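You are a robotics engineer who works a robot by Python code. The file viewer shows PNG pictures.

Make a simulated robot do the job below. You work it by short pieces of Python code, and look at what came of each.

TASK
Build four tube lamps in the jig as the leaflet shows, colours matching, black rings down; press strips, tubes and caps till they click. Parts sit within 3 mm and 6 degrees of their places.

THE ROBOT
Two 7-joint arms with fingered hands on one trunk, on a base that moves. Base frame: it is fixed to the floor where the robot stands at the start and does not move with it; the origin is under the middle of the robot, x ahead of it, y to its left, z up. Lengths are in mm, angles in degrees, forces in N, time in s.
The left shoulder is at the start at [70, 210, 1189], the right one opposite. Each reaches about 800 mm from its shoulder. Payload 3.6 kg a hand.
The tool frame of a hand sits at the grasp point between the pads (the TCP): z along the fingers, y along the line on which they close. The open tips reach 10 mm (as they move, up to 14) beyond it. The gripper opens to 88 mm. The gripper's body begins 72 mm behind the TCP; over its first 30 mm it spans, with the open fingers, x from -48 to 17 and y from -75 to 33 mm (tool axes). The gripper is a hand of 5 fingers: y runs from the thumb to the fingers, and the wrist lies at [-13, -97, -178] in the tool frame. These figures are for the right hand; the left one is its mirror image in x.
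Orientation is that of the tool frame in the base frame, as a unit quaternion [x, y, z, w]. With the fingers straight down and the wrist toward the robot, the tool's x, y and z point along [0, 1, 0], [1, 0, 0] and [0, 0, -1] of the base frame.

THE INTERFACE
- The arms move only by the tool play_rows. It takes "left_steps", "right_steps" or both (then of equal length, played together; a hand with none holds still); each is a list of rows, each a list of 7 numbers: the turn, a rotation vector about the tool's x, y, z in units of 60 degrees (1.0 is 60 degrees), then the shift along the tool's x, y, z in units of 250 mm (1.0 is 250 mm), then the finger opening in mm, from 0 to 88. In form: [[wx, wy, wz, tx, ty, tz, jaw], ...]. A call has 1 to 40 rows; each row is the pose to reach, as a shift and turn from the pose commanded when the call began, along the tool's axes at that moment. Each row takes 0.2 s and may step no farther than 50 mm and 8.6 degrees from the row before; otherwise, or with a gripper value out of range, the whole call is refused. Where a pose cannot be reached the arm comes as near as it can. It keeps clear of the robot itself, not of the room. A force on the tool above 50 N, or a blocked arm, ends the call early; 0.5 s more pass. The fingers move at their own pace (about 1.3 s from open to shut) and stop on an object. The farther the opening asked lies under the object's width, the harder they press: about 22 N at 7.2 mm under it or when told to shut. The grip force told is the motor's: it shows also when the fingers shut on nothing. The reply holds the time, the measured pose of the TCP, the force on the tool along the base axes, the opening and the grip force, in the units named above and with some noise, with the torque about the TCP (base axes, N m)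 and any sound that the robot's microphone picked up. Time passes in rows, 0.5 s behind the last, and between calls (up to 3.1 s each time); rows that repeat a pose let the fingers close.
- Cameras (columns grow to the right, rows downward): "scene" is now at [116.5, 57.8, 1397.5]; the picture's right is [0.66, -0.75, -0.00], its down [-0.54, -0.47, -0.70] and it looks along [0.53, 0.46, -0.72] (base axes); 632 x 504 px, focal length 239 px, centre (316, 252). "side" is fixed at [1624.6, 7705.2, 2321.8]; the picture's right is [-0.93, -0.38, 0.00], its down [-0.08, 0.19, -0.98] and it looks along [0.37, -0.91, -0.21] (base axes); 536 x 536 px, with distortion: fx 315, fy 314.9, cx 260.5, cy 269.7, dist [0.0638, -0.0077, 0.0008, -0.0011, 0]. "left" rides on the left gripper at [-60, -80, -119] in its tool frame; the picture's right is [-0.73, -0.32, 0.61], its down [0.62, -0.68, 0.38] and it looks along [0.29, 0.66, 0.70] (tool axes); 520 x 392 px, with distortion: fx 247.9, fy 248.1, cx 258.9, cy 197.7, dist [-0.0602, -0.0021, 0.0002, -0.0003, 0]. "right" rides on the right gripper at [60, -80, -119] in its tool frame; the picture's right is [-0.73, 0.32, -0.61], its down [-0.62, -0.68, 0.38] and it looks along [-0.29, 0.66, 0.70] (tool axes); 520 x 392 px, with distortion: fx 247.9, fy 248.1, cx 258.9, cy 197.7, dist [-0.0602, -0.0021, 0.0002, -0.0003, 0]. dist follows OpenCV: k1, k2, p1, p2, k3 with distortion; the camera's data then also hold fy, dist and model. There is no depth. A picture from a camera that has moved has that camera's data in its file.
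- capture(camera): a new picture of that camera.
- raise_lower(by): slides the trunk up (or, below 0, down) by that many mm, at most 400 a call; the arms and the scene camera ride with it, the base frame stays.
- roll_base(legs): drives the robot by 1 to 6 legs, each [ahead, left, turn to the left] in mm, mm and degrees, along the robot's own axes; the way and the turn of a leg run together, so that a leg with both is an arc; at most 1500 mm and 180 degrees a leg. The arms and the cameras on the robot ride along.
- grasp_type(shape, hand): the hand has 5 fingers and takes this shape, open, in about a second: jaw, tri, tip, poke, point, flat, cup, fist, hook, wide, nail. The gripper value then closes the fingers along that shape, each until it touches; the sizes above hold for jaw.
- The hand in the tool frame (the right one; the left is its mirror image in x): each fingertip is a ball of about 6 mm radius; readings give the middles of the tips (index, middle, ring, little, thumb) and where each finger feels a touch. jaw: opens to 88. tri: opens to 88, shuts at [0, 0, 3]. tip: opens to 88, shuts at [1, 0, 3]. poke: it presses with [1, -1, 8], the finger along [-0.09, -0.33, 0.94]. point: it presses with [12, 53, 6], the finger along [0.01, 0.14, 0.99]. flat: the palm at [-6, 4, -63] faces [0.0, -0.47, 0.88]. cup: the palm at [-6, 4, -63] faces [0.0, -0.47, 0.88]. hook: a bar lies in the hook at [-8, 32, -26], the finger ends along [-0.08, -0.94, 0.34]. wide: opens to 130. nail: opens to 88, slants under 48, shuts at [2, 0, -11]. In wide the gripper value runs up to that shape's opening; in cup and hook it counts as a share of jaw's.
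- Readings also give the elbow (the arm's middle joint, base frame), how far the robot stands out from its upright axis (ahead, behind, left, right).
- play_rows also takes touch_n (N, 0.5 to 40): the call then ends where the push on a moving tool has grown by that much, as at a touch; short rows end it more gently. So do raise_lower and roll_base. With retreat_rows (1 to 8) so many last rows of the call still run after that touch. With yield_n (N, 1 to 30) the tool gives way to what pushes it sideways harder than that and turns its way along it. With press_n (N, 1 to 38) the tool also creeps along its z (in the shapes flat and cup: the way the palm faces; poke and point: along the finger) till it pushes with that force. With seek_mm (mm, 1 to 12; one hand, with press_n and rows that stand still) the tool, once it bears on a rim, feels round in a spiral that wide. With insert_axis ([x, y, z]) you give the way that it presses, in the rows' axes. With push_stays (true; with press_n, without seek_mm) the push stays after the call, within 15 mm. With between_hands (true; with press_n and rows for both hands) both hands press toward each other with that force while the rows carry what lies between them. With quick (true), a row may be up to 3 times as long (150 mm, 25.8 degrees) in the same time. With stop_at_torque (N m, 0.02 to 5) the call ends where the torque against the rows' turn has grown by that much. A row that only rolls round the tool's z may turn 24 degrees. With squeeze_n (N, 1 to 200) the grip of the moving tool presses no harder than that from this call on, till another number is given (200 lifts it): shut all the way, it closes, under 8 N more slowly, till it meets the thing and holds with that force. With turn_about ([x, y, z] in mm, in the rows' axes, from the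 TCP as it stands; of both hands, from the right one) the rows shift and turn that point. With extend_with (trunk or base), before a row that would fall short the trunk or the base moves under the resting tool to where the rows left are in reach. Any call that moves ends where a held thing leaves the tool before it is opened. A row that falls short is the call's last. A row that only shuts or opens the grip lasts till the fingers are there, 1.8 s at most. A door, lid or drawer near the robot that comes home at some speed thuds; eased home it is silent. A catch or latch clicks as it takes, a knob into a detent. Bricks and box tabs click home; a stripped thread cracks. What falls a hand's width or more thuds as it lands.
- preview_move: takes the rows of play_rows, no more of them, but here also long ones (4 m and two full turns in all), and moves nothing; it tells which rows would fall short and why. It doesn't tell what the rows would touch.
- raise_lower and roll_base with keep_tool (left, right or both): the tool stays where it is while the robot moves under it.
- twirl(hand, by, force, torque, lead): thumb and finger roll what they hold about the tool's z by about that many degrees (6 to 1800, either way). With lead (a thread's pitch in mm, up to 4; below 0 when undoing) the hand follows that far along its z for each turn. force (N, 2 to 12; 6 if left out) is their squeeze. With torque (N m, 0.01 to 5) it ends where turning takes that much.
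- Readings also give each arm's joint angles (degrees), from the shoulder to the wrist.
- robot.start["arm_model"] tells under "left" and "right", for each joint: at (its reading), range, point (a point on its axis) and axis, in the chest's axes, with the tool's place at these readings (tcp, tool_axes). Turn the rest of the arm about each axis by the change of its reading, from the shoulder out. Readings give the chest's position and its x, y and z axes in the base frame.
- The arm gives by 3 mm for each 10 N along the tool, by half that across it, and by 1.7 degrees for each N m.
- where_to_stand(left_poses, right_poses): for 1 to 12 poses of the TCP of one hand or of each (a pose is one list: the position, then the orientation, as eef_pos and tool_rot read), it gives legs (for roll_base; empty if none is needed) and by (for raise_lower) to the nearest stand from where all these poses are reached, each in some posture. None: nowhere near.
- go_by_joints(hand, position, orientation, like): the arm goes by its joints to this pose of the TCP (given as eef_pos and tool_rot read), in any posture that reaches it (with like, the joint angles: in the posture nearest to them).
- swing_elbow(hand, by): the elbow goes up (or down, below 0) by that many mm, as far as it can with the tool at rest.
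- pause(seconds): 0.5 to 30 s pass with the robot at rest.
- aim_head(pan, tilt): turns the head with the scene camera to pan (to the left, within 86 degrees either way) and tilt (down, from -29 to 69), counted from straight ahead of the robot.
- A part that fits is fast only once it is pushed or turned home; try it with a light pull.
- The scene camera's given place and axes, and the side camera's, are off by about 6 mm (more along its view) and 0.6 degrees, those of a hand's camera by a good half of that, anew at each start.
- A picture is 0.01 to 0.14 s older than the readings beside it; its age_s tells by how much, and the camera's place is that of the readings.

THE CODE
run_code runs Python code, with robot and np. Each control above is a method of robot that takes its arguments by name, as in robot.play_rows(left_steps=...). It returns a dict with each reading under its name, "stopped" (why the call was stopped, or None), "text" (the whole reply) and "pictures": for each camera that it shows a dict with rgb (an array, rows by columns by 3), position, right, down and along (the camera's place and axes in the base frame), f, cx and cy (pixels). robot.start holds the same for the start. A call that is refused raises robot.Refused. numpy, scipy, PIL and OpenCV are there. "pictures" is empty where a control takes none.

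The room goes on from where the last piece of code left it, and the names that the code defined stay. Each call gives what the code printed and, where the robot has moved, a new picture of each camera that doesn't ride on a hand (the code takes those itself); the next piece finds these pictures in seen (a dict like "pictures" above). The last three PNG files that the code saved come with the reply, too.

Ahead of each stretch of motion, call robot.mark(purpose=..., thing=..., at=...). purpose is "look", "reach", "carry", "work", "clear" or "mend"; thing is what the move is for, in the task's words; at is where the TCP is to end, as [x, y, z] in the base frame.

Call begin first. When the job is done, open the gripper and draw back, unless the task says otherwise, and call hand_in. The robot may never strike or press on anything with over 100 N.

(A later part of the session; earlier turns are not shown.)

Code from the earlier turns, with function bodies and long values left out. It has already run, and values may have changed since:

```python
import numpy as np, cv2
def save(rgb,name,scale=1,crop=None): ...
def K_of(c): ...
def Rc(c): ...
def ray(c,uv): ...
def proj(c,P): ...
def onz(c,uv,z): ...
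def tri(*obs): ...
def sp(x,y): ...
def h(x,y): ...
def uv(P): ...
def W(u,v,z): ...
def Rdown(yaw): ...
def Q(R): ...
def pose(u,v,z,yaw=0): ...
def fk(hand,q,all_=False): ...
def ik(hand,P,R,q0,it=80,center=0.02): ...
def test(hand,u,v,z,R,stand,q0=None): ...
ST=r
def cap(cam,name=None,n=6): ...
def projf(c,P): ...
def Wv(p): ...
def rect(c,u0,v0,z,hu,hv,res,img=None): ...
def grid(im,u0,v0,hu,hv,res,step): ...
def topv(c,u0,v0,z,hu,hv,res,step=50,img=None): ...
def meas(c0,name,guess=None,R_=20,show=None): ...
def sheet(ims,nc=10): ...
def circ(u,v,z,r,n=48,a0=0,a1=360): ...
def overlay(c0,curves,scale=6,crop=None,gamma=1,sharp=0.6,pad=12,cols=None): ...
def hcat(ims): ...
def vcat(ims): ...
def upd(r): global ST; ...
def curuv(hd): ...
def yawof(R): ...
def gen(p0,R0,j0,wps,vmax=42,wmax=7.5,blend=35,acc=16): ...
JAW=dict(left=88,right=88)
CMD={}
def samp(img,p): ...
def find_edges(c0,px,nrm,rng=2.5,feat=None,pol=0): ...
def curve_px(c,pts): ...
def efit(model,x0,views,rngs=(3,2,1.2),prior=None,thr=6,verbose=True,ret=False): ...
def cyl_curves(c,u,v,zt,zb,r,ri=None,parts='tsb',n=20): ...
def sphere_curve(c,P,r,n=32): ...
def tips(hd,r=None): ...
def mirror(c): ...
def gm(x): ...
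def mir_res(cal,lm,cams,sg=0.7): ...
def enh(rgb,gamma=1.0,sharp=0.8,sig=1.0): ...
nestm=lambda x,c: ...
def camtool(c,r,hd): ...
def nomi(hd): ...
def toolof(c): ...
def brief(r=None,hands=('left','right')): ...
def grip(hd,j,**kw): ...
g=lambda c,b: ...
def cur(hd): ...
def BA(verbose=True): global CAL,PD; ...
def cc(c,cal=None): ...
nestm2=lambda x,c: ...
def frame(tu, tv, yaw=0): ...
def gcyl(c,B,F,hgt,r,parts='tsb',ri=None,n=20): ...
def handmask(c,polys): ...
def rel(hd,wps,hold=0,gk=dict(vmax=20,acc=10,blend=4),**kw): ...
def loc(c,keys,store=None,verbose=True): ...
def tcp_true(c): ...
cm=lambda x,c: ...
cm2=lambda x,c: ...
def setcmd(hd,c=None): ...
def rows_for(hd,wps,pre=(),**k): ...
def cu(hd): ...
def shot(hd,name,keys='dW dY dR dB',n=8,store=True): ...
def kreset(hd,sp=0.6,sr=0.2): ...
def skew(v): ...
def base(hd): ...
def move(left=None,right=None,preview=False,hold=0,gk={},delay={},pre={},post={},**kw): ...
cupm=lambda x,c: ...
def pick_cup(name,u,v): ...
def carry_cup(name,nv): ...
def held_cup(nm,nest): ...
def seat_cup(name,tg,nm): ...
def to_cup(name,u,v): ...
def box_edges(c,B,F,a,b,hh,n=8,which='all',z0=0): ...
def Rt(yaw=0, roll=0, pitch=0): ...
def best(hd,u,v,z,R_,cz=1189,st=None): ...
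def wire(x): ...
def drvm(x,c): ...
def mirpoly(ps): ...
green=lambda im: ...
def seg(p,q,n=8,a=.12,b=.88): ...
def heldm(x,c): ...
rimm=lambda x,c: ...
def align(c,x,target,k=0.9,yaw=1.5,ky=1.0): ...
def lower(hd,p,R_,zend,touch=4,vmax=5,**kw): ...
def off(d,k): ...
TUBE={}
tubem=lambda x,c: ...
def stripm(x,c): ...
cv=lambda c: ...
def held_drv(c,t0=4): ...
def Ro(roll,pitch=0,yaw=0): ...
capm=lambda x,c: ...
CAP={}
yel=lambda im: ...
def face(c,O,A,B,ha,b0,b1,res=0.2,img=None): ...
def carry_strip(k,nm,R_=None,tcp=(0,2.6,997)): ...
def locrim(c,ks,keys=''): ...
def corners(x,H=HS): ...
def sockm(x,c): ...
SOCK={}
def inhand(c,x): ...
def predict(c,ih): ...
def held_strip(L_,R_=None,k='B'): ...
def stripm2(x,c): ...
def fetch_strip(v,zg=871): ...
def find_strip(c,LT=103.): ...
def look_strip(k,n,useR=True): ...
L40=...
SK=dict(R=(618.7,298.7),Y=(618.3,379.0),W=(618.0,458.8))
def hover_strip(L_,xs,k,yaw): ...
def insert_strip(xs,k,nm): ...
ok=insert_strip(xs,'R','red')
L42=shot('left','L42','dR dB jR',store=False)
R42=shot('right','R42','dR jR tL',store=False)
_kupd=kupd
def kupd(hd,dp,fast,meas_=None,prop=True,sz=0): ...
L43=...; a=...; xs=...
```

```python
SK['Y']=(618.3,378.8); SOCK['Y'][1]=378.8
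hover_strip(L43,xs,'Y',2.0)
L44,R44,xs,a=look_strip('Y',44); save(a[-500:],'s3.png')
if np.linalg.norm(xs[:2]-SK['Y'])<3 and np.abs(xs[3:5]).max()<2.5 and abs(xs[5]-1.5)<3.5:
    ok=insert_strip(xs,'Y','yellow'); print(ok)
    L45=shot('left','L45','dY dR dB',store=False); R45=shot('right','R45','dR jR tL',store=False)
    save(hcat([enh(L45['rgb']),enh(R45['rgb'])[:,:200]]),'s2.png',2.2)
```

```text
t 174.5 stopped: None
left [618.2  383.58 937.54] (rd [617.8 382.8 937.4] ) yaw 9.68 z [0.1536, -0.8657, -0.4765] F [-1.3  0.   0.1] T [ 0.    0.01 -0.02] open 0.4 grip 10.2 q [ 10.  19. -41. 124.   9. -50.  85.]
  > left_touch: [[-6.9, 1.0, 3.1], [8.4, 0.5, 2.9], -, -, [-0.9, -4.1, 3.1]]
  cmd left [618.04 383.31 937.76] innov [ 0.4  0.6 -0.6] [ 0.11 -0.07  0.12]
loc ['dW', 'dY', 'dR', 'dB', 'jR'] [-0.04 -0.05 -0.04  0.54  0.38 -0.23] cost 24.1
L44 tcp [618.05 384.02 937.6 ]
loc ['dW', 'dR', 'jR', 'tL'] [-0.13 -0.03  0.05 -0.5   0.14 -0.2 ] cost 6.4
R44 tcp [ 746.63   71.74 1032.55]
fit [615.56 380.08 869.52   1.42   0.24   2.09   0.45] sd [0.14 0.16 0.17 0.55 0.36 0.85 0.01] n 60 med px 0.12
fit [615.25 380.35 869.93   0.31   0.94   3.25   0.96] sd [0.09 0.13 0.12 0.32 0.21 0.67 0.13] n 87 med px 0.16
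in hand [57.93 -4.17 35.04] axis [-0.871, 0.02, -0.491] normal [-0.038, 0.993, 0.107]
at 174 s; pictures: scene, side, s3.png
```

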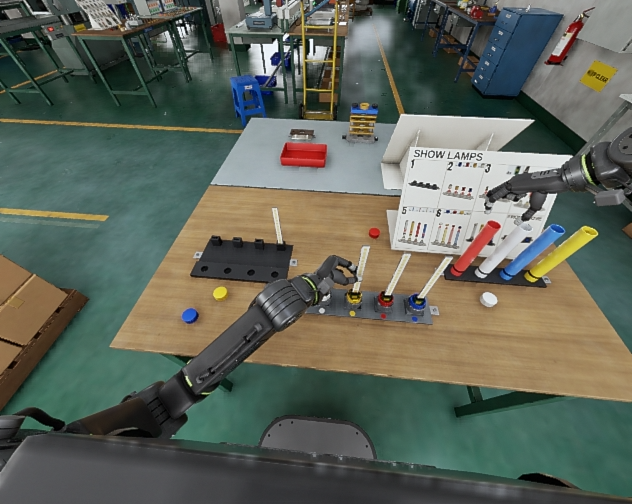

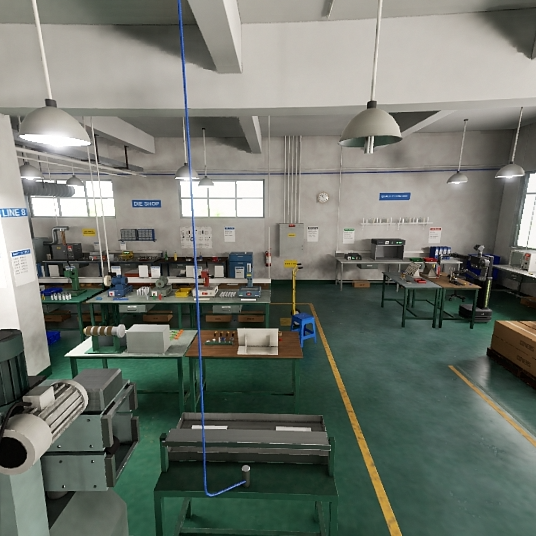

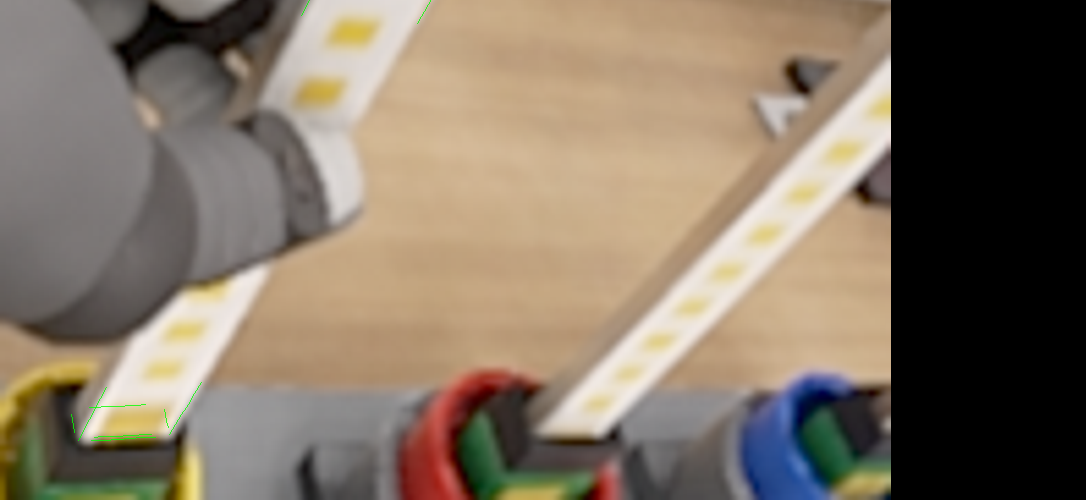

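```python
def look_strip(k,n,useR=True,lk='dY dR dB',rk='dR jR tL'):
    L_=shot('left','L%d'%n,lk,store=False); R_=shot('right','R%d'%n,rk,store=False)
    L_['lo']=16; L_['hi']=85; R_['hv']=40
    return (L_,R_)+held_strip(L_,R_ if useR else None,k)
x_old=xs.copy()
upd(robot.pause(seconds=0.7))
L44,R44,xs,a=look_strip('Y',44); save(a[-500:],'s3.png')
if np.linalg.norm(xs[:2]-SK['Y'])<4 and np.abs(xs[3:5]).max()<3 and abs(xs[5]-1.5)<3.5:
    ok=insert_strip(xs,'Y','yellow'); print(ok)
    L45=shot('left','L45','dY dR dB',store=False); R45=shot('right','R45','dR jR tL',store=False)
    save(hcat([enh(L45['rgb']),enh(R45['rgb'])[:,:200]]),'s2.png',2.2)
```

```text
loc ['dY', 'dR', 'dB'] [-0.04 -0.02 -0.07  0.34  0.53 -0.15] cost 1.1
L44 tcp [618.01 383.94 937.42]
loc ['dR', 'jR', 'tL'] [-0.01 -0.06 -0.05 -0.4   0.2  -0.05] cost 1.3
R44 tcp [ 746.76   71.93 1032.54]
fit [616.77 380.02 869.02   0.37   0.1    1.92   0.45] sd [0.13 0.14 0.18 0.49 0.34 0.78 0.01] n 59 med px 0.08
fit [616.92 379.88 868.86   0.83  -0.2    1.24   0.48] sd [0.08 0.11 0.06 0.19 0.14 0.47 0.07] n 88 med px 0.10
in hand [58.42 -2.56 36.03] axis [-0.882, 0.026, -0.471] normal [-0.047, 0.989, 0.142]
t 176.0 stopped: None
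left [619.13 382.4  933.05] (rd [619.1 382.  933.7] ) yaw 9.59 z [0.1518, -0.8657, -0.477] F [0.4 1.4 0.1] T [-0.02  0.02 -0.02] open 0.3 grip 10.1 q [  9.  18. -42. 123.   8. -49.  85.]
  > left_touch: [[-6.9, 0.5, 3.1], [7.7, 1.4, 2.8], -, -, [-1.0, -4.6, 2.6]]
  cmd left [619.22 382.37 932.52] innov [-0.2  0.1  0.9] [ 0.08  0.02 -0.02]
t 177.6 stopped: None
left [617.82 382.18 923.22] (rd [618.3 382.5 923.3] ) yaw 9.57 z [0.1535, -0.8677, -0.4728] F [0.7 0.4 9.4] T [-0.01  0.01  0.02] open 0.3 grip 15.3 q [  9.  19. -42. 122.   8. -46.  86.]
  > left_touch: [[-7.5, 0.1, 2.9], [5.6, 1.1, 2.7], -, -, [-0.8, -3.6, 3.1]]
  > heard: snap
  cmd left [618.39 382.45 919.58] innov [-0.8 -0.4  0.7] [-0.15 -0.23 -0.04]
True
loc ['dY', 'dR', 'dB'] [ 0.08 -0.14  0.02 -0.56 -0.2   0.6 ] cost 2.4
L45 tcp [618.25 382.59 922.75]
loc ['dR', 'jR', 'tL'] [-0.05 -0.01 -0.03 -0.4   0.3   0.32] cost 2.1
R45 tcp [ 746.37   72.19 1033.57]
at 178 s; pictures: scene, side, s3.png, s2.png
```

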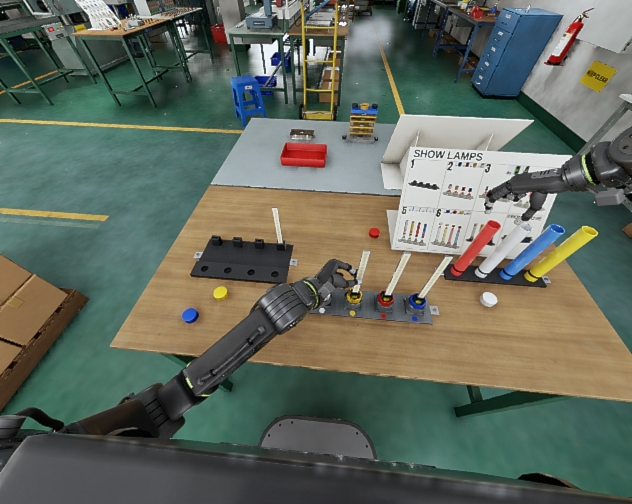

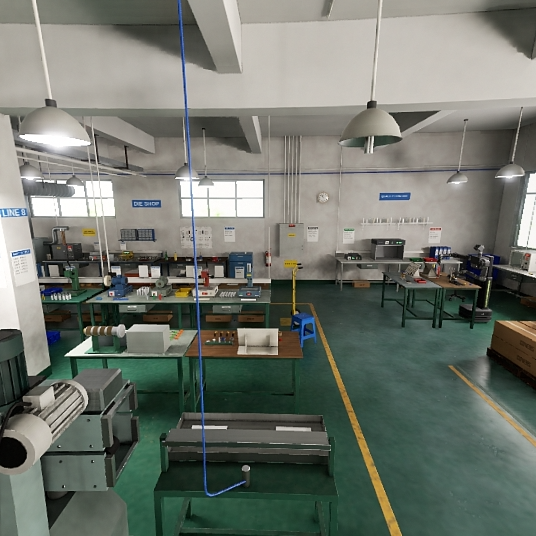

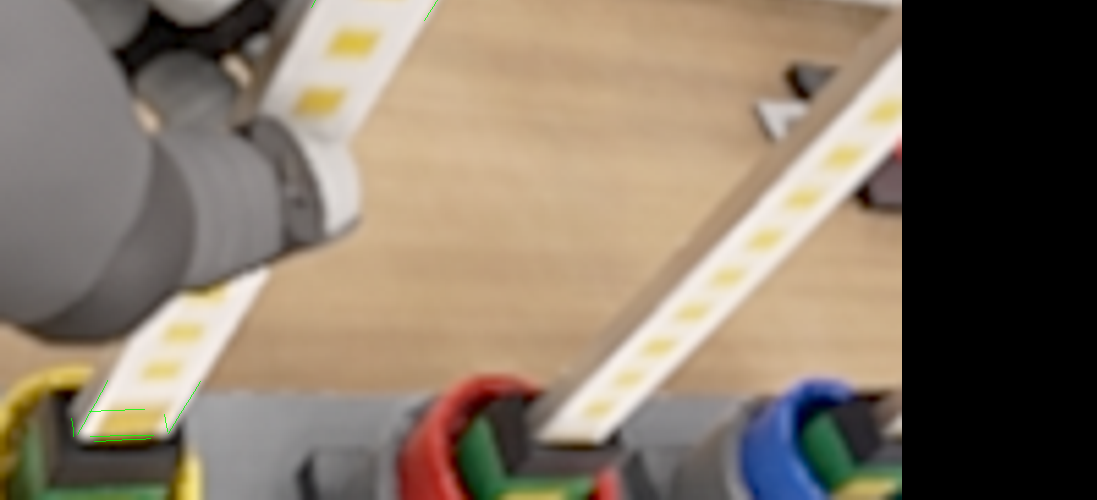

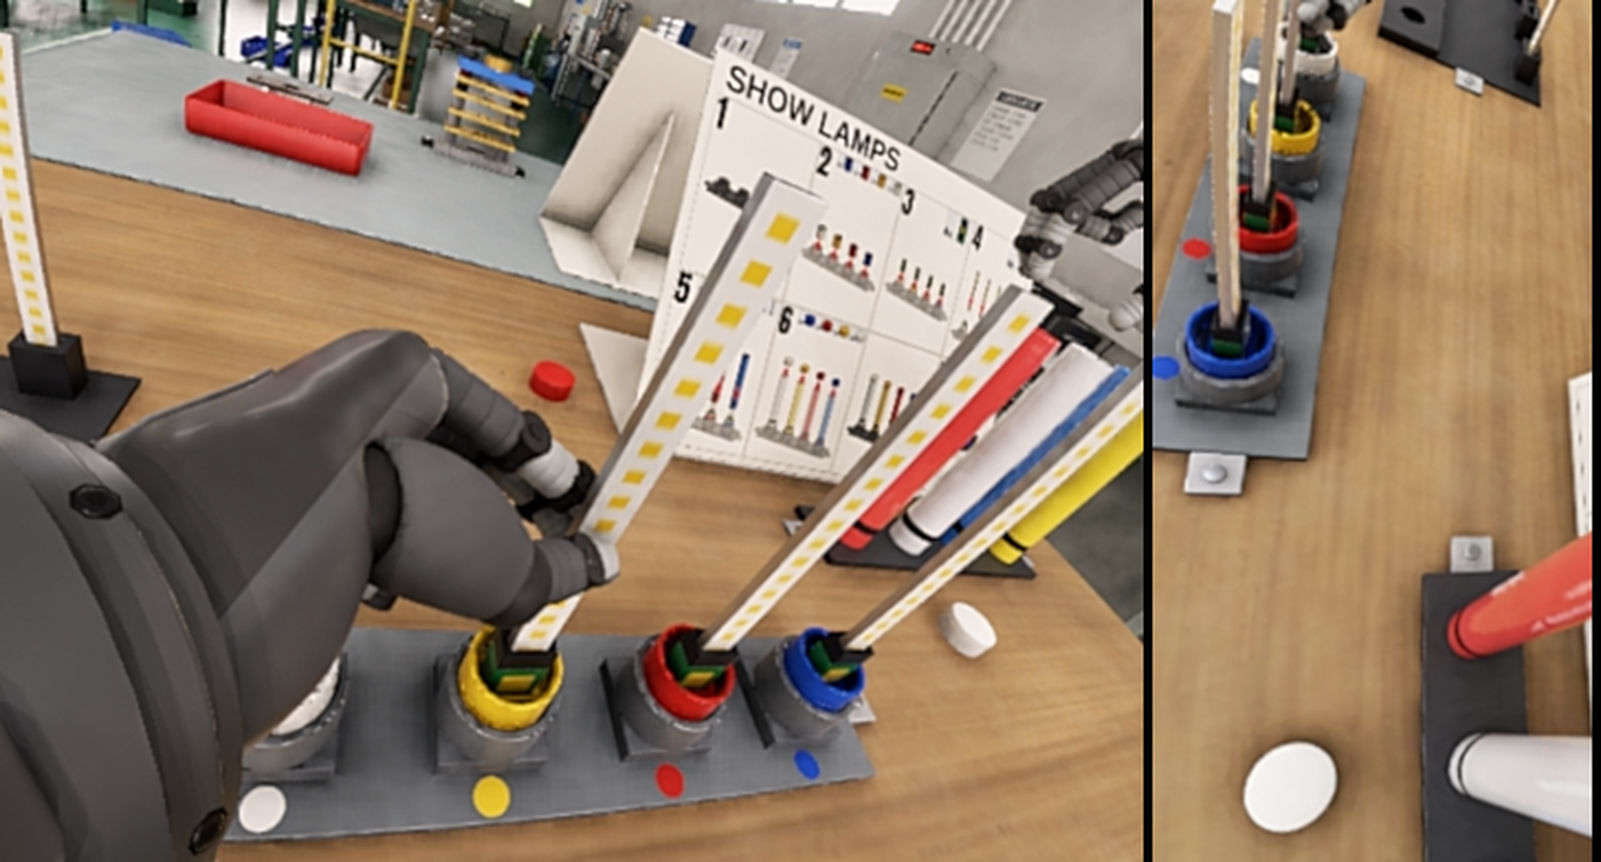

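```python
import inspect
print(cu('left'), cu('right'), JAW)
print(TUBE, CAP, SK)
```

```text
[618.39 382.45 919.58] [ 746.74   70.93 1033.07] {'left': 0.0, 'right': 46.0}
{'R': array([ 747.02,   74.39, 1000.22,  807.18,   14.17]), 'W': array([748.79,   4.35, 997.46, 805.87,  15.03]), 'B': array([748.14, -65.72, 999.94, 806.54,  14.46]), 'Y': array([ 748.72, -135.85, 1000.22,  805.95,   14.89])} {'R': array([882.15, 305.96, 815.42,  17.33]), 'W': array([661.75,  11.31, 815.72,  17.99]), 'Y': array([608.79, 739.67, 814.28,  18.07]), 'B': array([539.22, 796.93, 811.27,  18.06])} {'R': (618.7, 298.7), 'Y': (618.3, 378.8), 'W': (618.0, 458.8)}
at 178 s; pictures: none, as the robot has not moved
```

```python
S=cap('scene','S63'); 
a=overlay(S,[seg([787,604.3,805],[787,604.3,975]),circ(*CAP['Y'][:3],18),circ(*CAP['B'][:3],18),circ(*CAP['R'][:3],18),circ(*CAP['W'][:3],18)],2.5,crop=(0,0,632,400),gamma=.8)
save(a,'a.png')
```

```text
at 178 s; pictures: a.png
```

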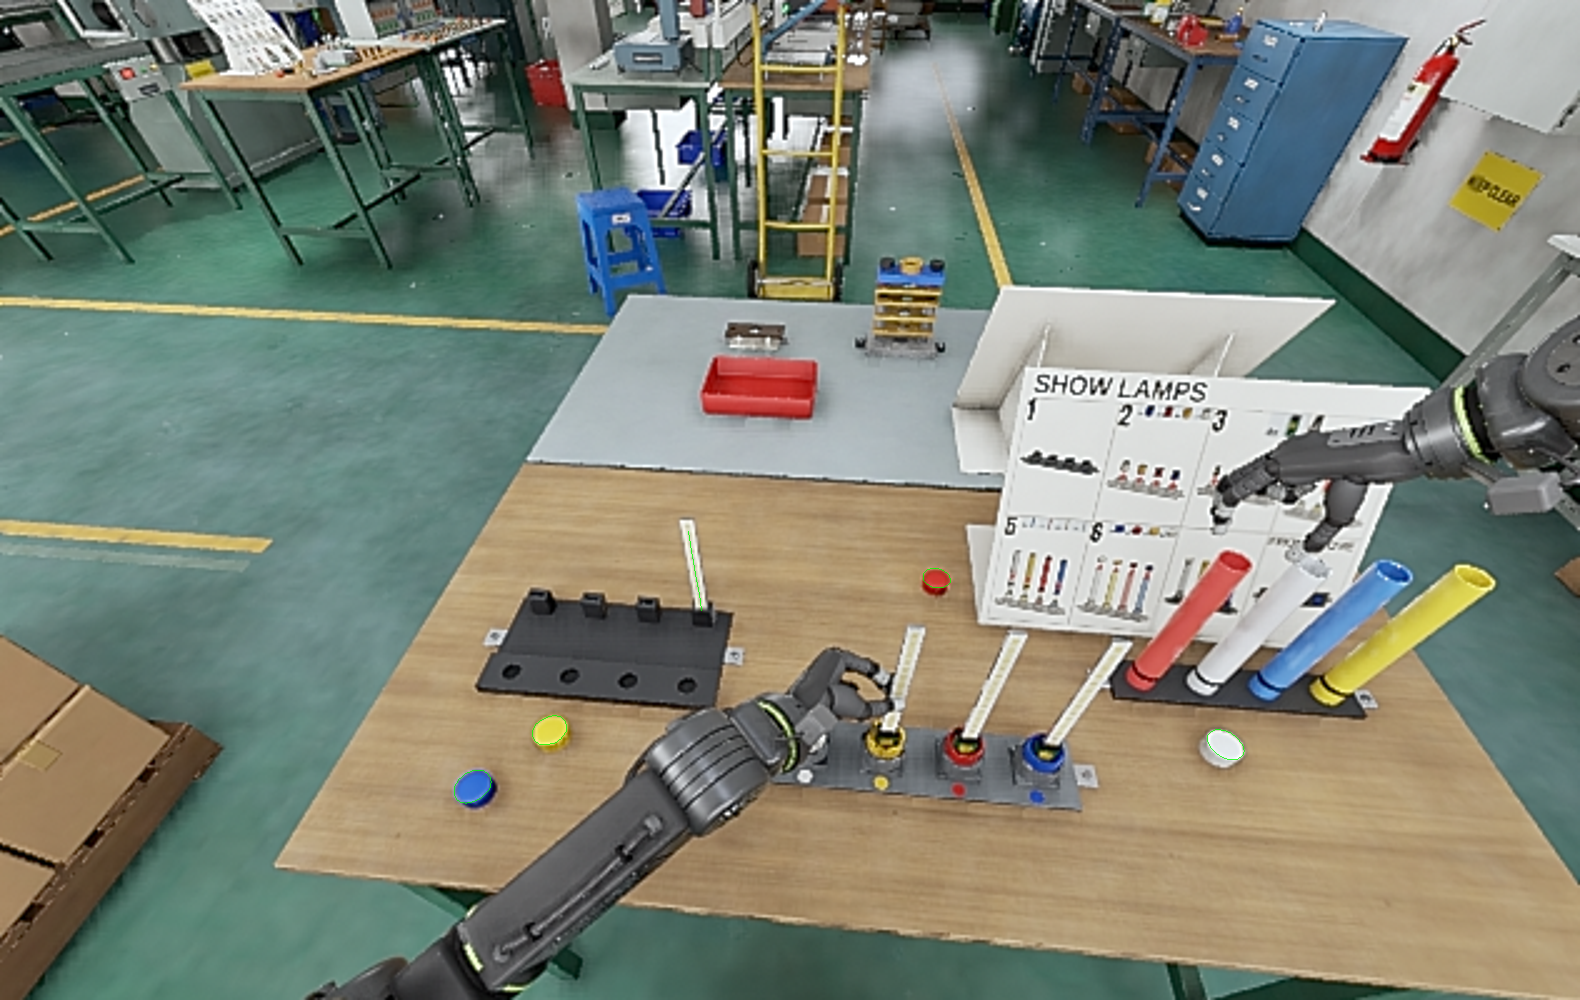

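```python
ok=fetch_strip(604.2); print(ok)
L=shot('left','L64','',store=False)
save(hcat([enh(L['rgb'],.7,.5)]),'a.png',2)
```

```text
14 rows; every row is in reach
left 
t 182.9 stopped: None
left [787.92 605.96 915.3 ] (rd [787.9 605.6 915.7] ) yaw 3.45 z [0.0687, -0.8645, -0.4978] F [-0.8 -0.7 -0.6] T [ 0.01 -0.07  0.01] open 24.2 grip 0.0 q [ 33.  40. -36.  82.  94. -34.  20.]
  cmd left [787.2  606.46 915.81] innov [ 0.9 -0.6 -0.7] [-0.07  0.09 -0.01]
t 185.4 stopped: None
left [786.05 606.23 870.63] (rd [785.8 605.9 871.9] ) yaw 3.43 z [0.0692, -0.8644, -0.4981] F [0.8 0.4 0.8] T [-0.05 -0.03  0.03] open 1.4 grip 9.9 q [ 30.  36. -34.  76.  98. -34.  10.]
  > left_touch: [[-6.3, 2.3, 2.9], [7.8, 2.6, 3.1], -, -, [-0.3, -3.1, 2.4]]
  cmd left [786.5  606.41 870.78] innov [-0.9 -0.4 -0.4] [-0.05 -0.   -0.04]
[[-6.7, 5.5, 3.4], [7.8, 5.5, 3.2], [21.5, -6.0, -48.8], [30.2, -6.8, -54.2], [-0.2, -7.6, 2.2]]
True
L64 tcp [786.34 606.54 869.36]
at 185 s; pictures: scene, side, a.png
```

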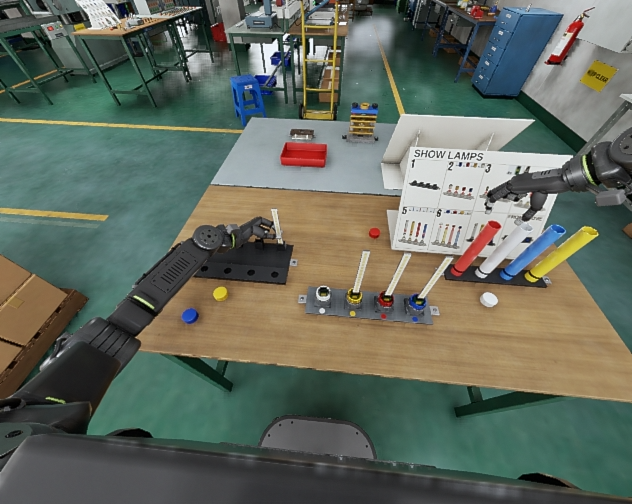

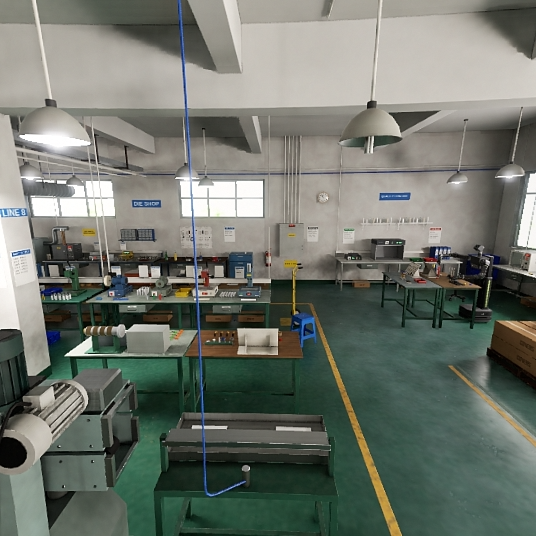

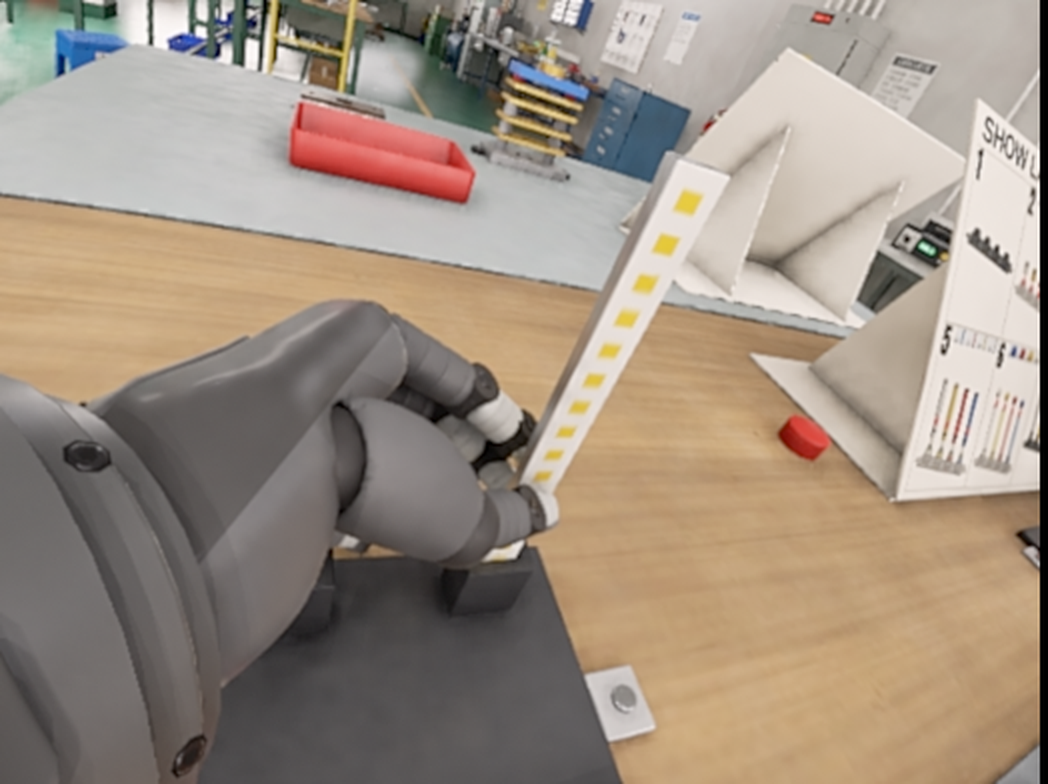

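```python
ok=carry_strip('W','white',Ro(-60,-6.5),(0,2.6,941)); print(ok)
L_,R_,xs,img=look_strip('W',65,useR=False,lk='dW dY dR')
print(xs); save(img,'a.png'); save(hcat([enh(L_['rgb'],.7,.5),enh(R_['rgb'],.7,.5)]),'b.png',1.5)
```

```text
10 rows; every row is in reach
left 
t 188.0 stopped: None
left [618.57 460.19 942.31] (rd [618.  459.6 942.2] ) yaw 5.51 z [0.1118, -0.8616, -0.4952] F [0.  0.9 0.7] T [-0.   -0.04 -0.01] open 0.2 grip 10.6 q [  8.  34. -34. 128.  27. -42.  77.]
  > left_touch: [[-7.9, 2.0, 3.1], [8.1, 1.6, 3.1], -, -, [0.0, -3.1, 3.3]]
  cmd left [617.92 461.14 941.26] innov [ 0.8 -1.1  1.3] [-0.1  -0.07 -0.13]
True
loc ['dW', 'dY', 'dR'] [-0.07 -0.1   0.02 -0.74  0.48 -0.44] cost 2.2
L65 tcp [618.6  461.86 941.86]
loc ['dR', 'jR', 'tL'] [-0.04  0.05 -0.04 -0.02  0.28  0.4 ] cost 1.5
R65 tcp [ 746.73   72.35 1033.32]
fit [620.55 460.12 875.16  -1.7   -0.68   0.2    0.45] sd [0.13 0.14 0.14 0.41 0.31 0.76 0.01] n 63 med px 0.06
in hand [56.86 -1.98 34.91] axis [-0.871, 0.026, -0.49] normal [-0.023, 0.995, 0.094]
[620.55 460.12 875.16  -1.7   -0.68   0.2    0.45]
at 188 s; pictures: scene, side, a.png, b.png
```

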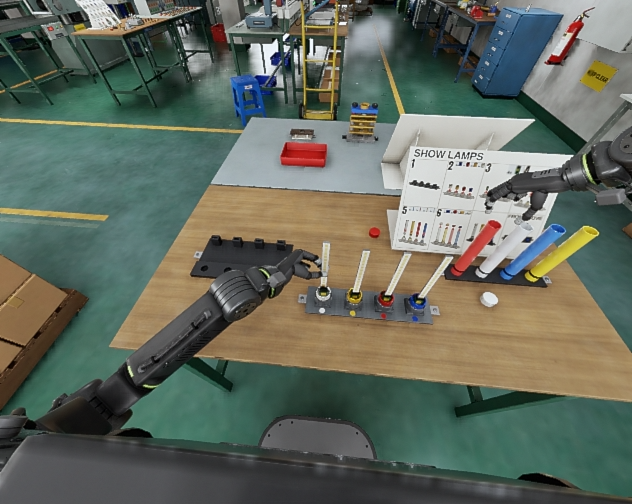

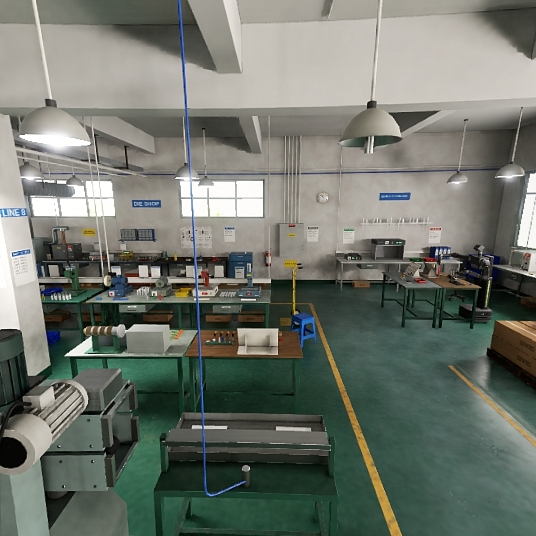

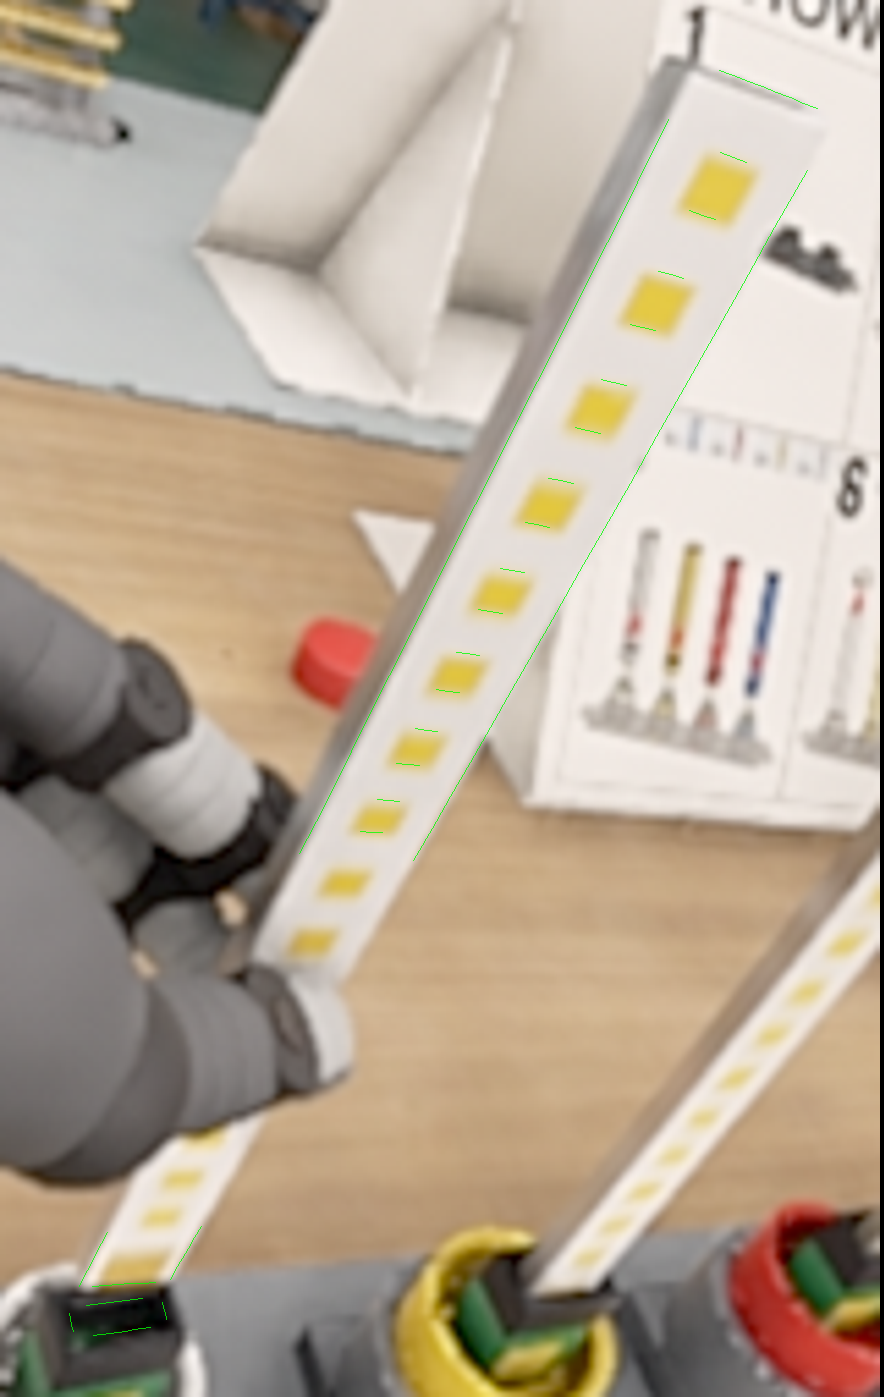

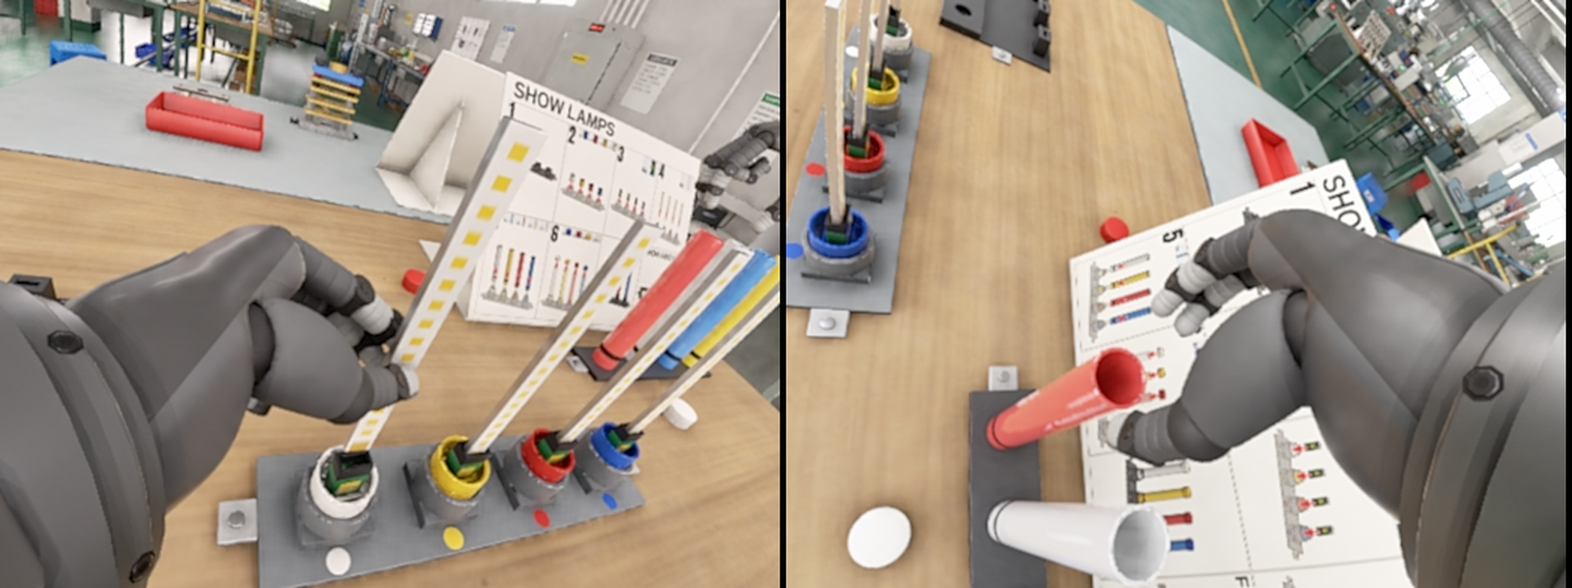

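```python
hover_strip(L_,xs,'W',1.2)
L_,R_,xs,img=look_strip('W',66,useR=False,lk='dW dY dR')
print(xs); save(img,'a.png')
```

```text
t 188.7 stopped: None
left [616.77 460.68 937.29] (rd [616.5 460.6 936.8] ) yaw 6.27 z [0.1103, -0.8657, -0.4883] F [ 0.1 -0.3 -0.2] T [-0.01  0.04  0.  ] open 0.2 grip 10.7 q [  7.  34. -33. 128.  26. -43.  78.]
  > left_touch: [[-8.3, 2.9, 2.5], [8.1, 1.9, 2.7], -, -, [0.4, -2.9, 3.2]]
  cmd left [617.09 460.84 937.16] innov [-0.7 -0.2  0.3] [-0.2  -0.07 -0.08]
loc ['dW', 'dY', 'dR'] [ 0.02 -0.17 -0.02 -0.5   0.21  0.13] cost 2.1
L66 tcp [617.28 461.59 937.27]
loc ['dR', 'jR', 'tL'] [-0.05  0.04 -0.04 -0.13  0.29  0.45] cost 1.5
R66 tcp [ 746.59   72.18 1033.2 ]
fit [617.6  459.19 870.45   0.04  -0.33   0.47   0.45] sd [0.12 0.13 0.13 0.43 0.33 0.76 0.01] n 66 med px 0.08
in hand [56.98 -2.01 34.92] axis [-0.873, 0.031, -0.486] normal [-0.023, 0.994, 0.104]
[617.6  459.19 870.45   0.04  -0.33   0.47   0.45]
at 189 s; pictures: scene, side, a.png
```

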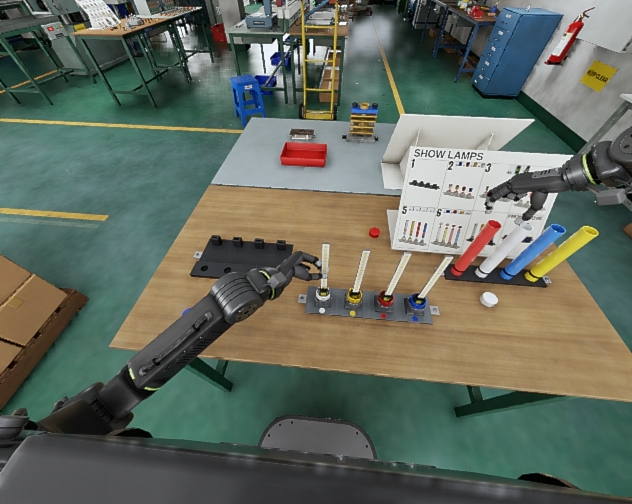

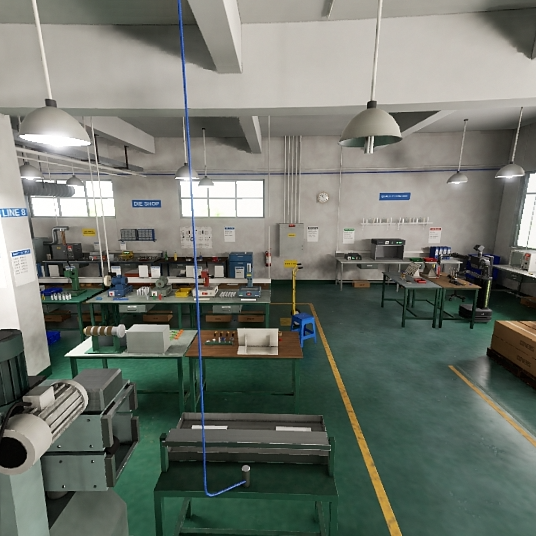

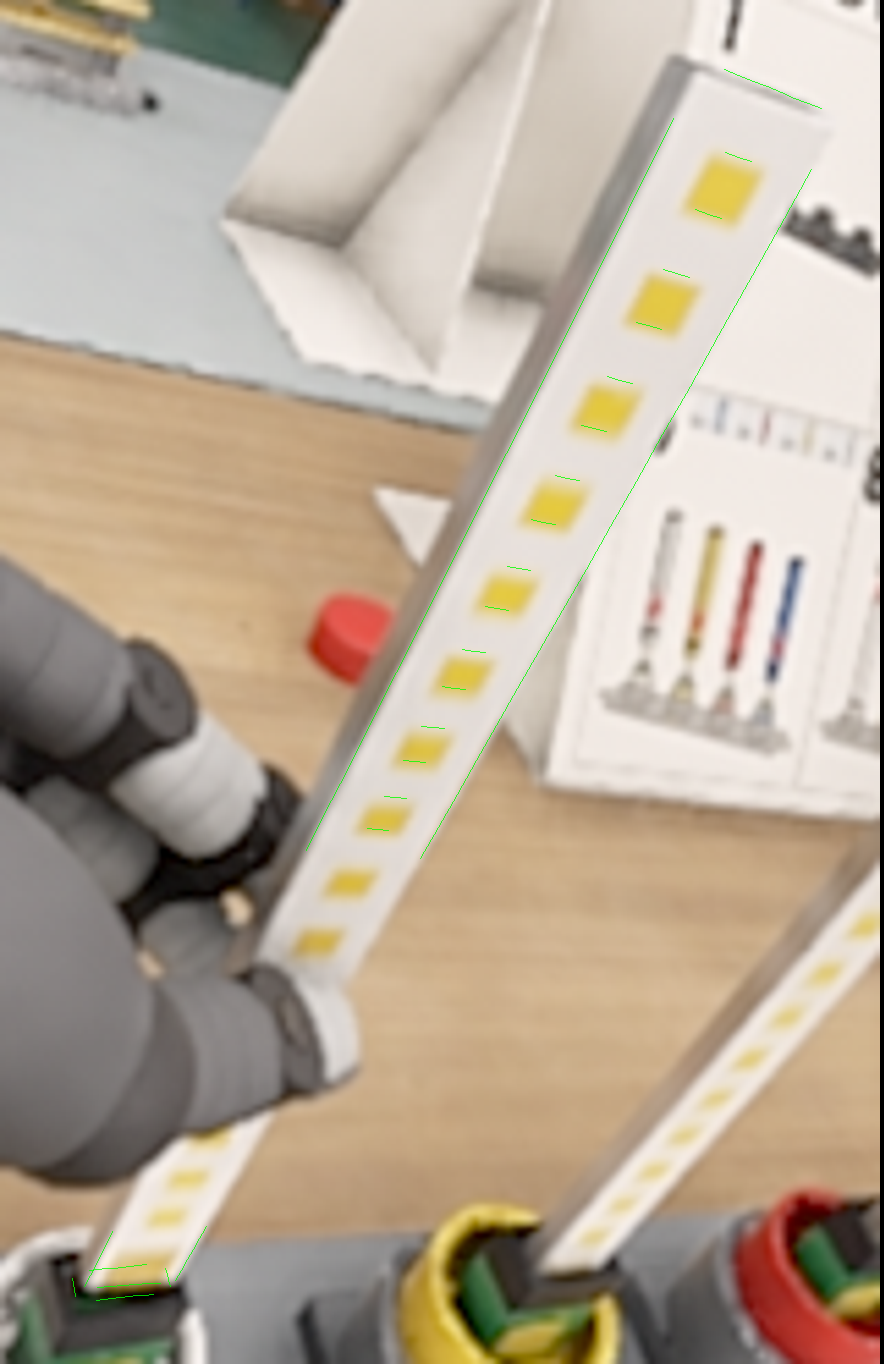

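```python
ok=insert_strip(xs,'W','white'); print(ok); print(ST['text'][-400:])
```

```text
t 190.0 stopped: stopped in row 3 (left hand): the force on the tool changed by as much as was asked; the commanded pose now lies on the row's line, as far along as the tool got
left [618.74 460.1  932.97] (rd [618.3 460.6 933.3] ) yaw 6.19 z [0.1092, -0.864, -0.4916] F [-0.3  0.3  1.4] T [ 0.01 -0.    0.01] open 0.3 grip 10.1 q [  7.  34. -34. 127.  26. -42.  77.]
  > left_touch: [[-8.2, 1.9, 3.7], [8.5, 1.5, 3.5], -, -, [-0.4, -3.8, 3.0]]
  > stopped in row 3 (left hand): the force on the tool changed by as much as was asked; the commanded pose now lies on the row's line, as far along as the tool got
  cmd left [617.89 460.35 932.96] innov [ 1.3 -0.4  0. ] [ 0.09 -0.04 -0.12]
False
3.0]
robot x, y, heading: [12.8, 477.0, 20.3]
stands out: [623.0, 267.0, 440.0, 542.0]
chest position: [18.1, 473.7, 1191.6]
chest axes: [[0.9373, 0.3484, -0.0024], [-0.3484, 0.9373, 0.0009], [0.0026, 0.0, 1.0]]
head pan, tilt: [5.0, 50.0]
stopped in row 3 (left hand): the force on the tool changed by as much as was asked; the commanded pose now lies on the row's line, as far along as the tool got
at 190 s; pictures: scene, side
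```

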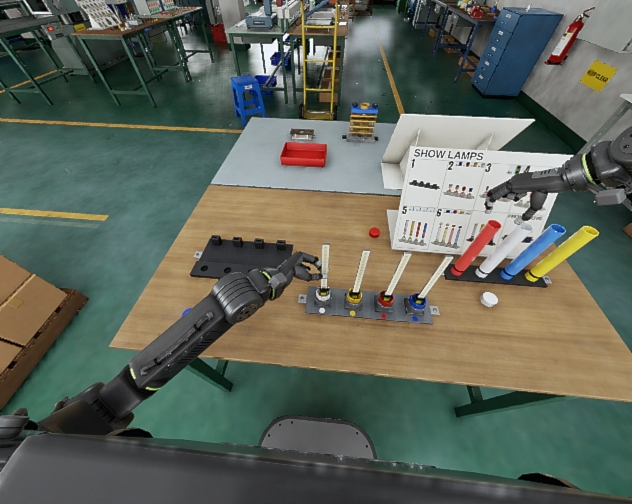

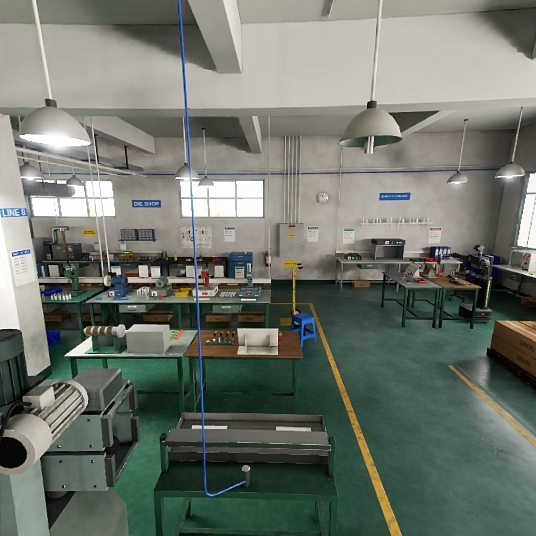

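```python
L_,R_,xs,img=look_strip('W',67,useR=False,lk='dW dY dR')
print(xs, SOCK['W'])
c=L_
a=overlay(c,[p for p,o in stripm2(xs,cc(c))+sockm(SOCK['W'],c)],16,crop=(205,280,265,335),gamma=.5)
b=overlay(c,[],16,crop=(205,280,265,335),gamma=.5)
save(hcat([a,b]),'a.png')
```

```text
loc ['dW', 'dY', 'dR'] [ 0.03 -0.12 -0.07 -1.08 -0.28 -0.88] cost 4.3
L67 tcp [619.1  461.17 932.97]
loc ['dR', 'jR', 'tL'] [-0.05  0.05 -0.04 -0.06  0.31  0.47] cost 1.6
R67 tcp [ 747.     72.34 1032.89]
fit [619.63 458.71 866.69  -0.29  -0.15   1.12   0.45] sd [0.11 0.13 0.13 0.41 0.31 0.72 0.01] n 66 med px 0.08
in hand [56.46 -1.77 34.76] axis [-0.871, 0.025, -0.49] normal [-0.022, 0.996, 0.091]
[619.63 458.71 866.69  -0.29  -0.15   1.12   0.45] [617.85 459.02 868.61   2.41]
at 190 s; pictures: a.png
```

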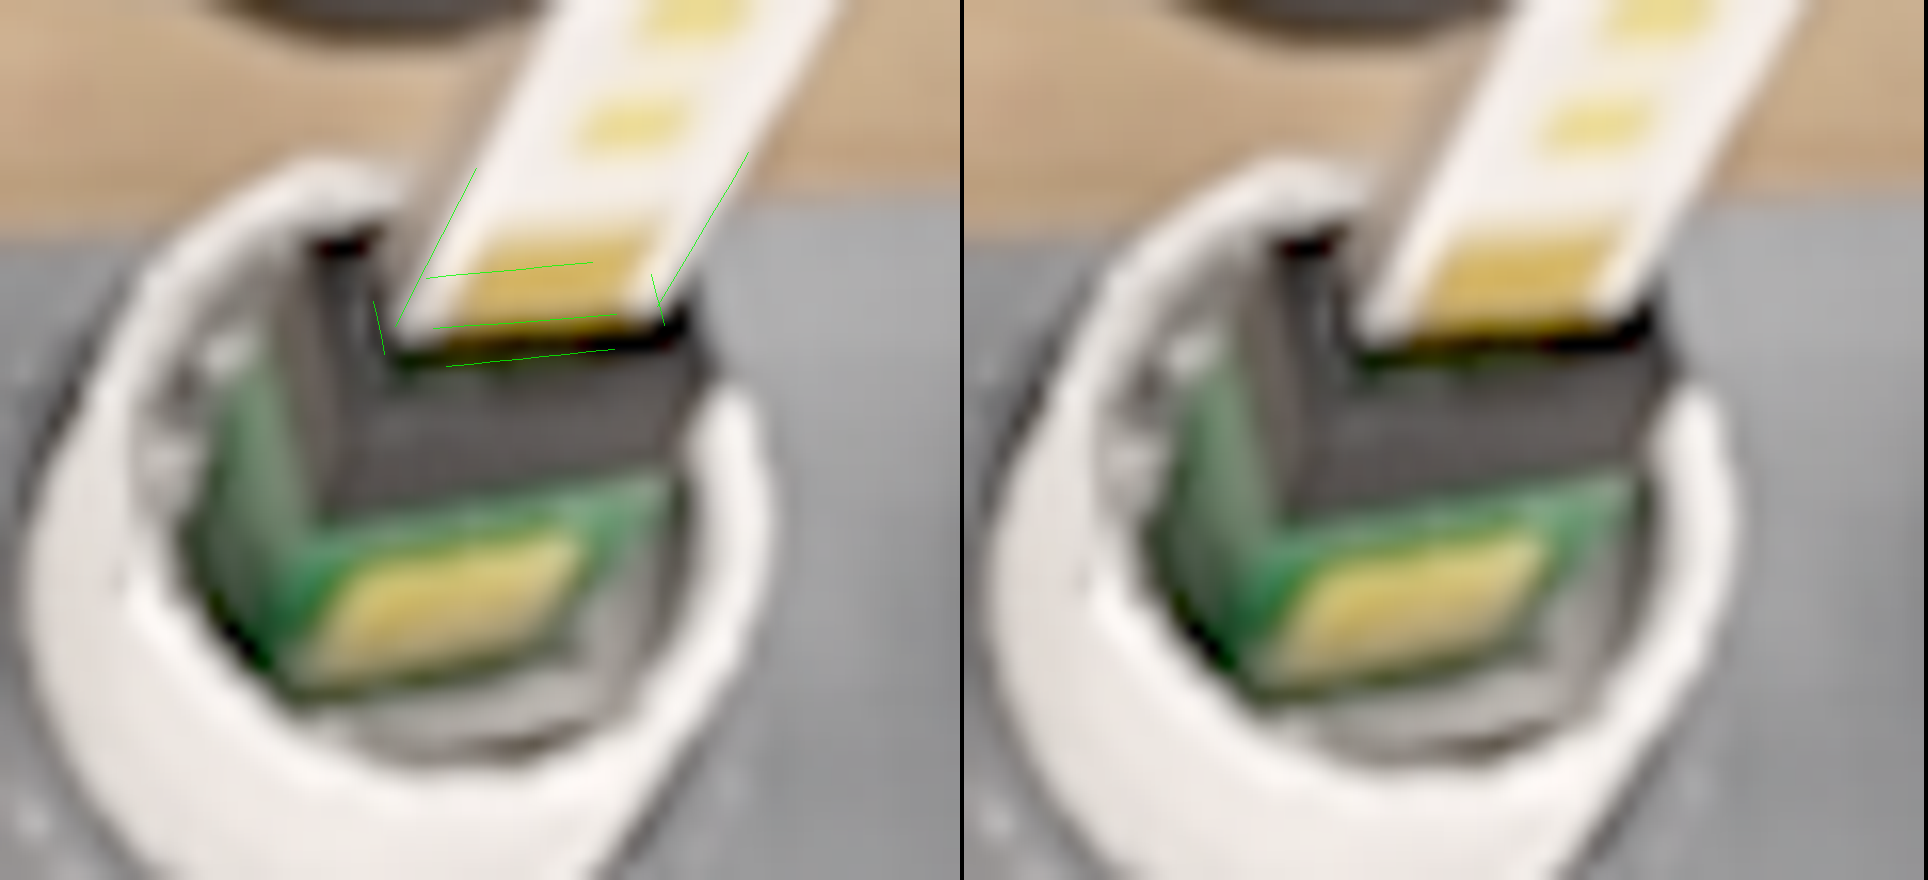

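```python
pl=cu('left'); Rl=CMD['left'][1]; d=np.array([-1.4,0.1])
robot.mark(purpose="carry",thing="LED strip into the white lamp's driver",at=W(*(pl+[*d,-3.2])).tolist())
r=move(left=[(pl+[*d,0.4],Rl,None),(pl+[*d,-3.2],Rl,None)],gk=dict(vmax=1.8,wmax=2,acc=3,blend=.2),touch_n=3)
if not r['stopped'] and uv(r['left_wrist_force'])[2]<1.8:
    pl=cu('left')
    robot.mark(purpose="work",thing="press the LED strip into the white lamp's driver",at=W(*(pl+[0,0,-8])).tolist())
    r=move(left=[(pl+[-.2,0,-2],Rl,None),(pl+[-.2,0,-13],Rl,None)],gk=dict(vmax=2.5,wmax=2,acc=2.5,blend=.5),touch_n=13,squeeze_n=15)
    print('snap' in r['text'])
```

```text
t 191.4 stopped: stopped in row 3 (left hand): the force on the tool changed by as much as was asked; the commanded pose now lies on the row's line, as far along as the tool got
left [617.08 460.93 933.17] (rd [616.8 460.7 934. ] ) yaw 6.23 z [0.1108, -0.8643, -0.4907] F [-0.1  0.   2.6] T [-0.04 -0.04  0.  ] open 0.4 grip 10.2 q [  7.  34. -34. 127.  26. -42.  77.]
  > left_touch: [[-8.1, 1.8, 2.0], [7.5, 1.8, 2.4], -, -, [0.1, -3.5, 3.1]]
  > stopped in row 3 (left hand): the force on the tool changed by as much as was asked; the commanded pose now lies on the row's line, as far along as the tool got
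  cmd left [617.05 460.56 933.14] innov [0.  0.5 0.1] [ 0.02 -0.14 -0.05]
at 191 s; pictures: scene, side
```

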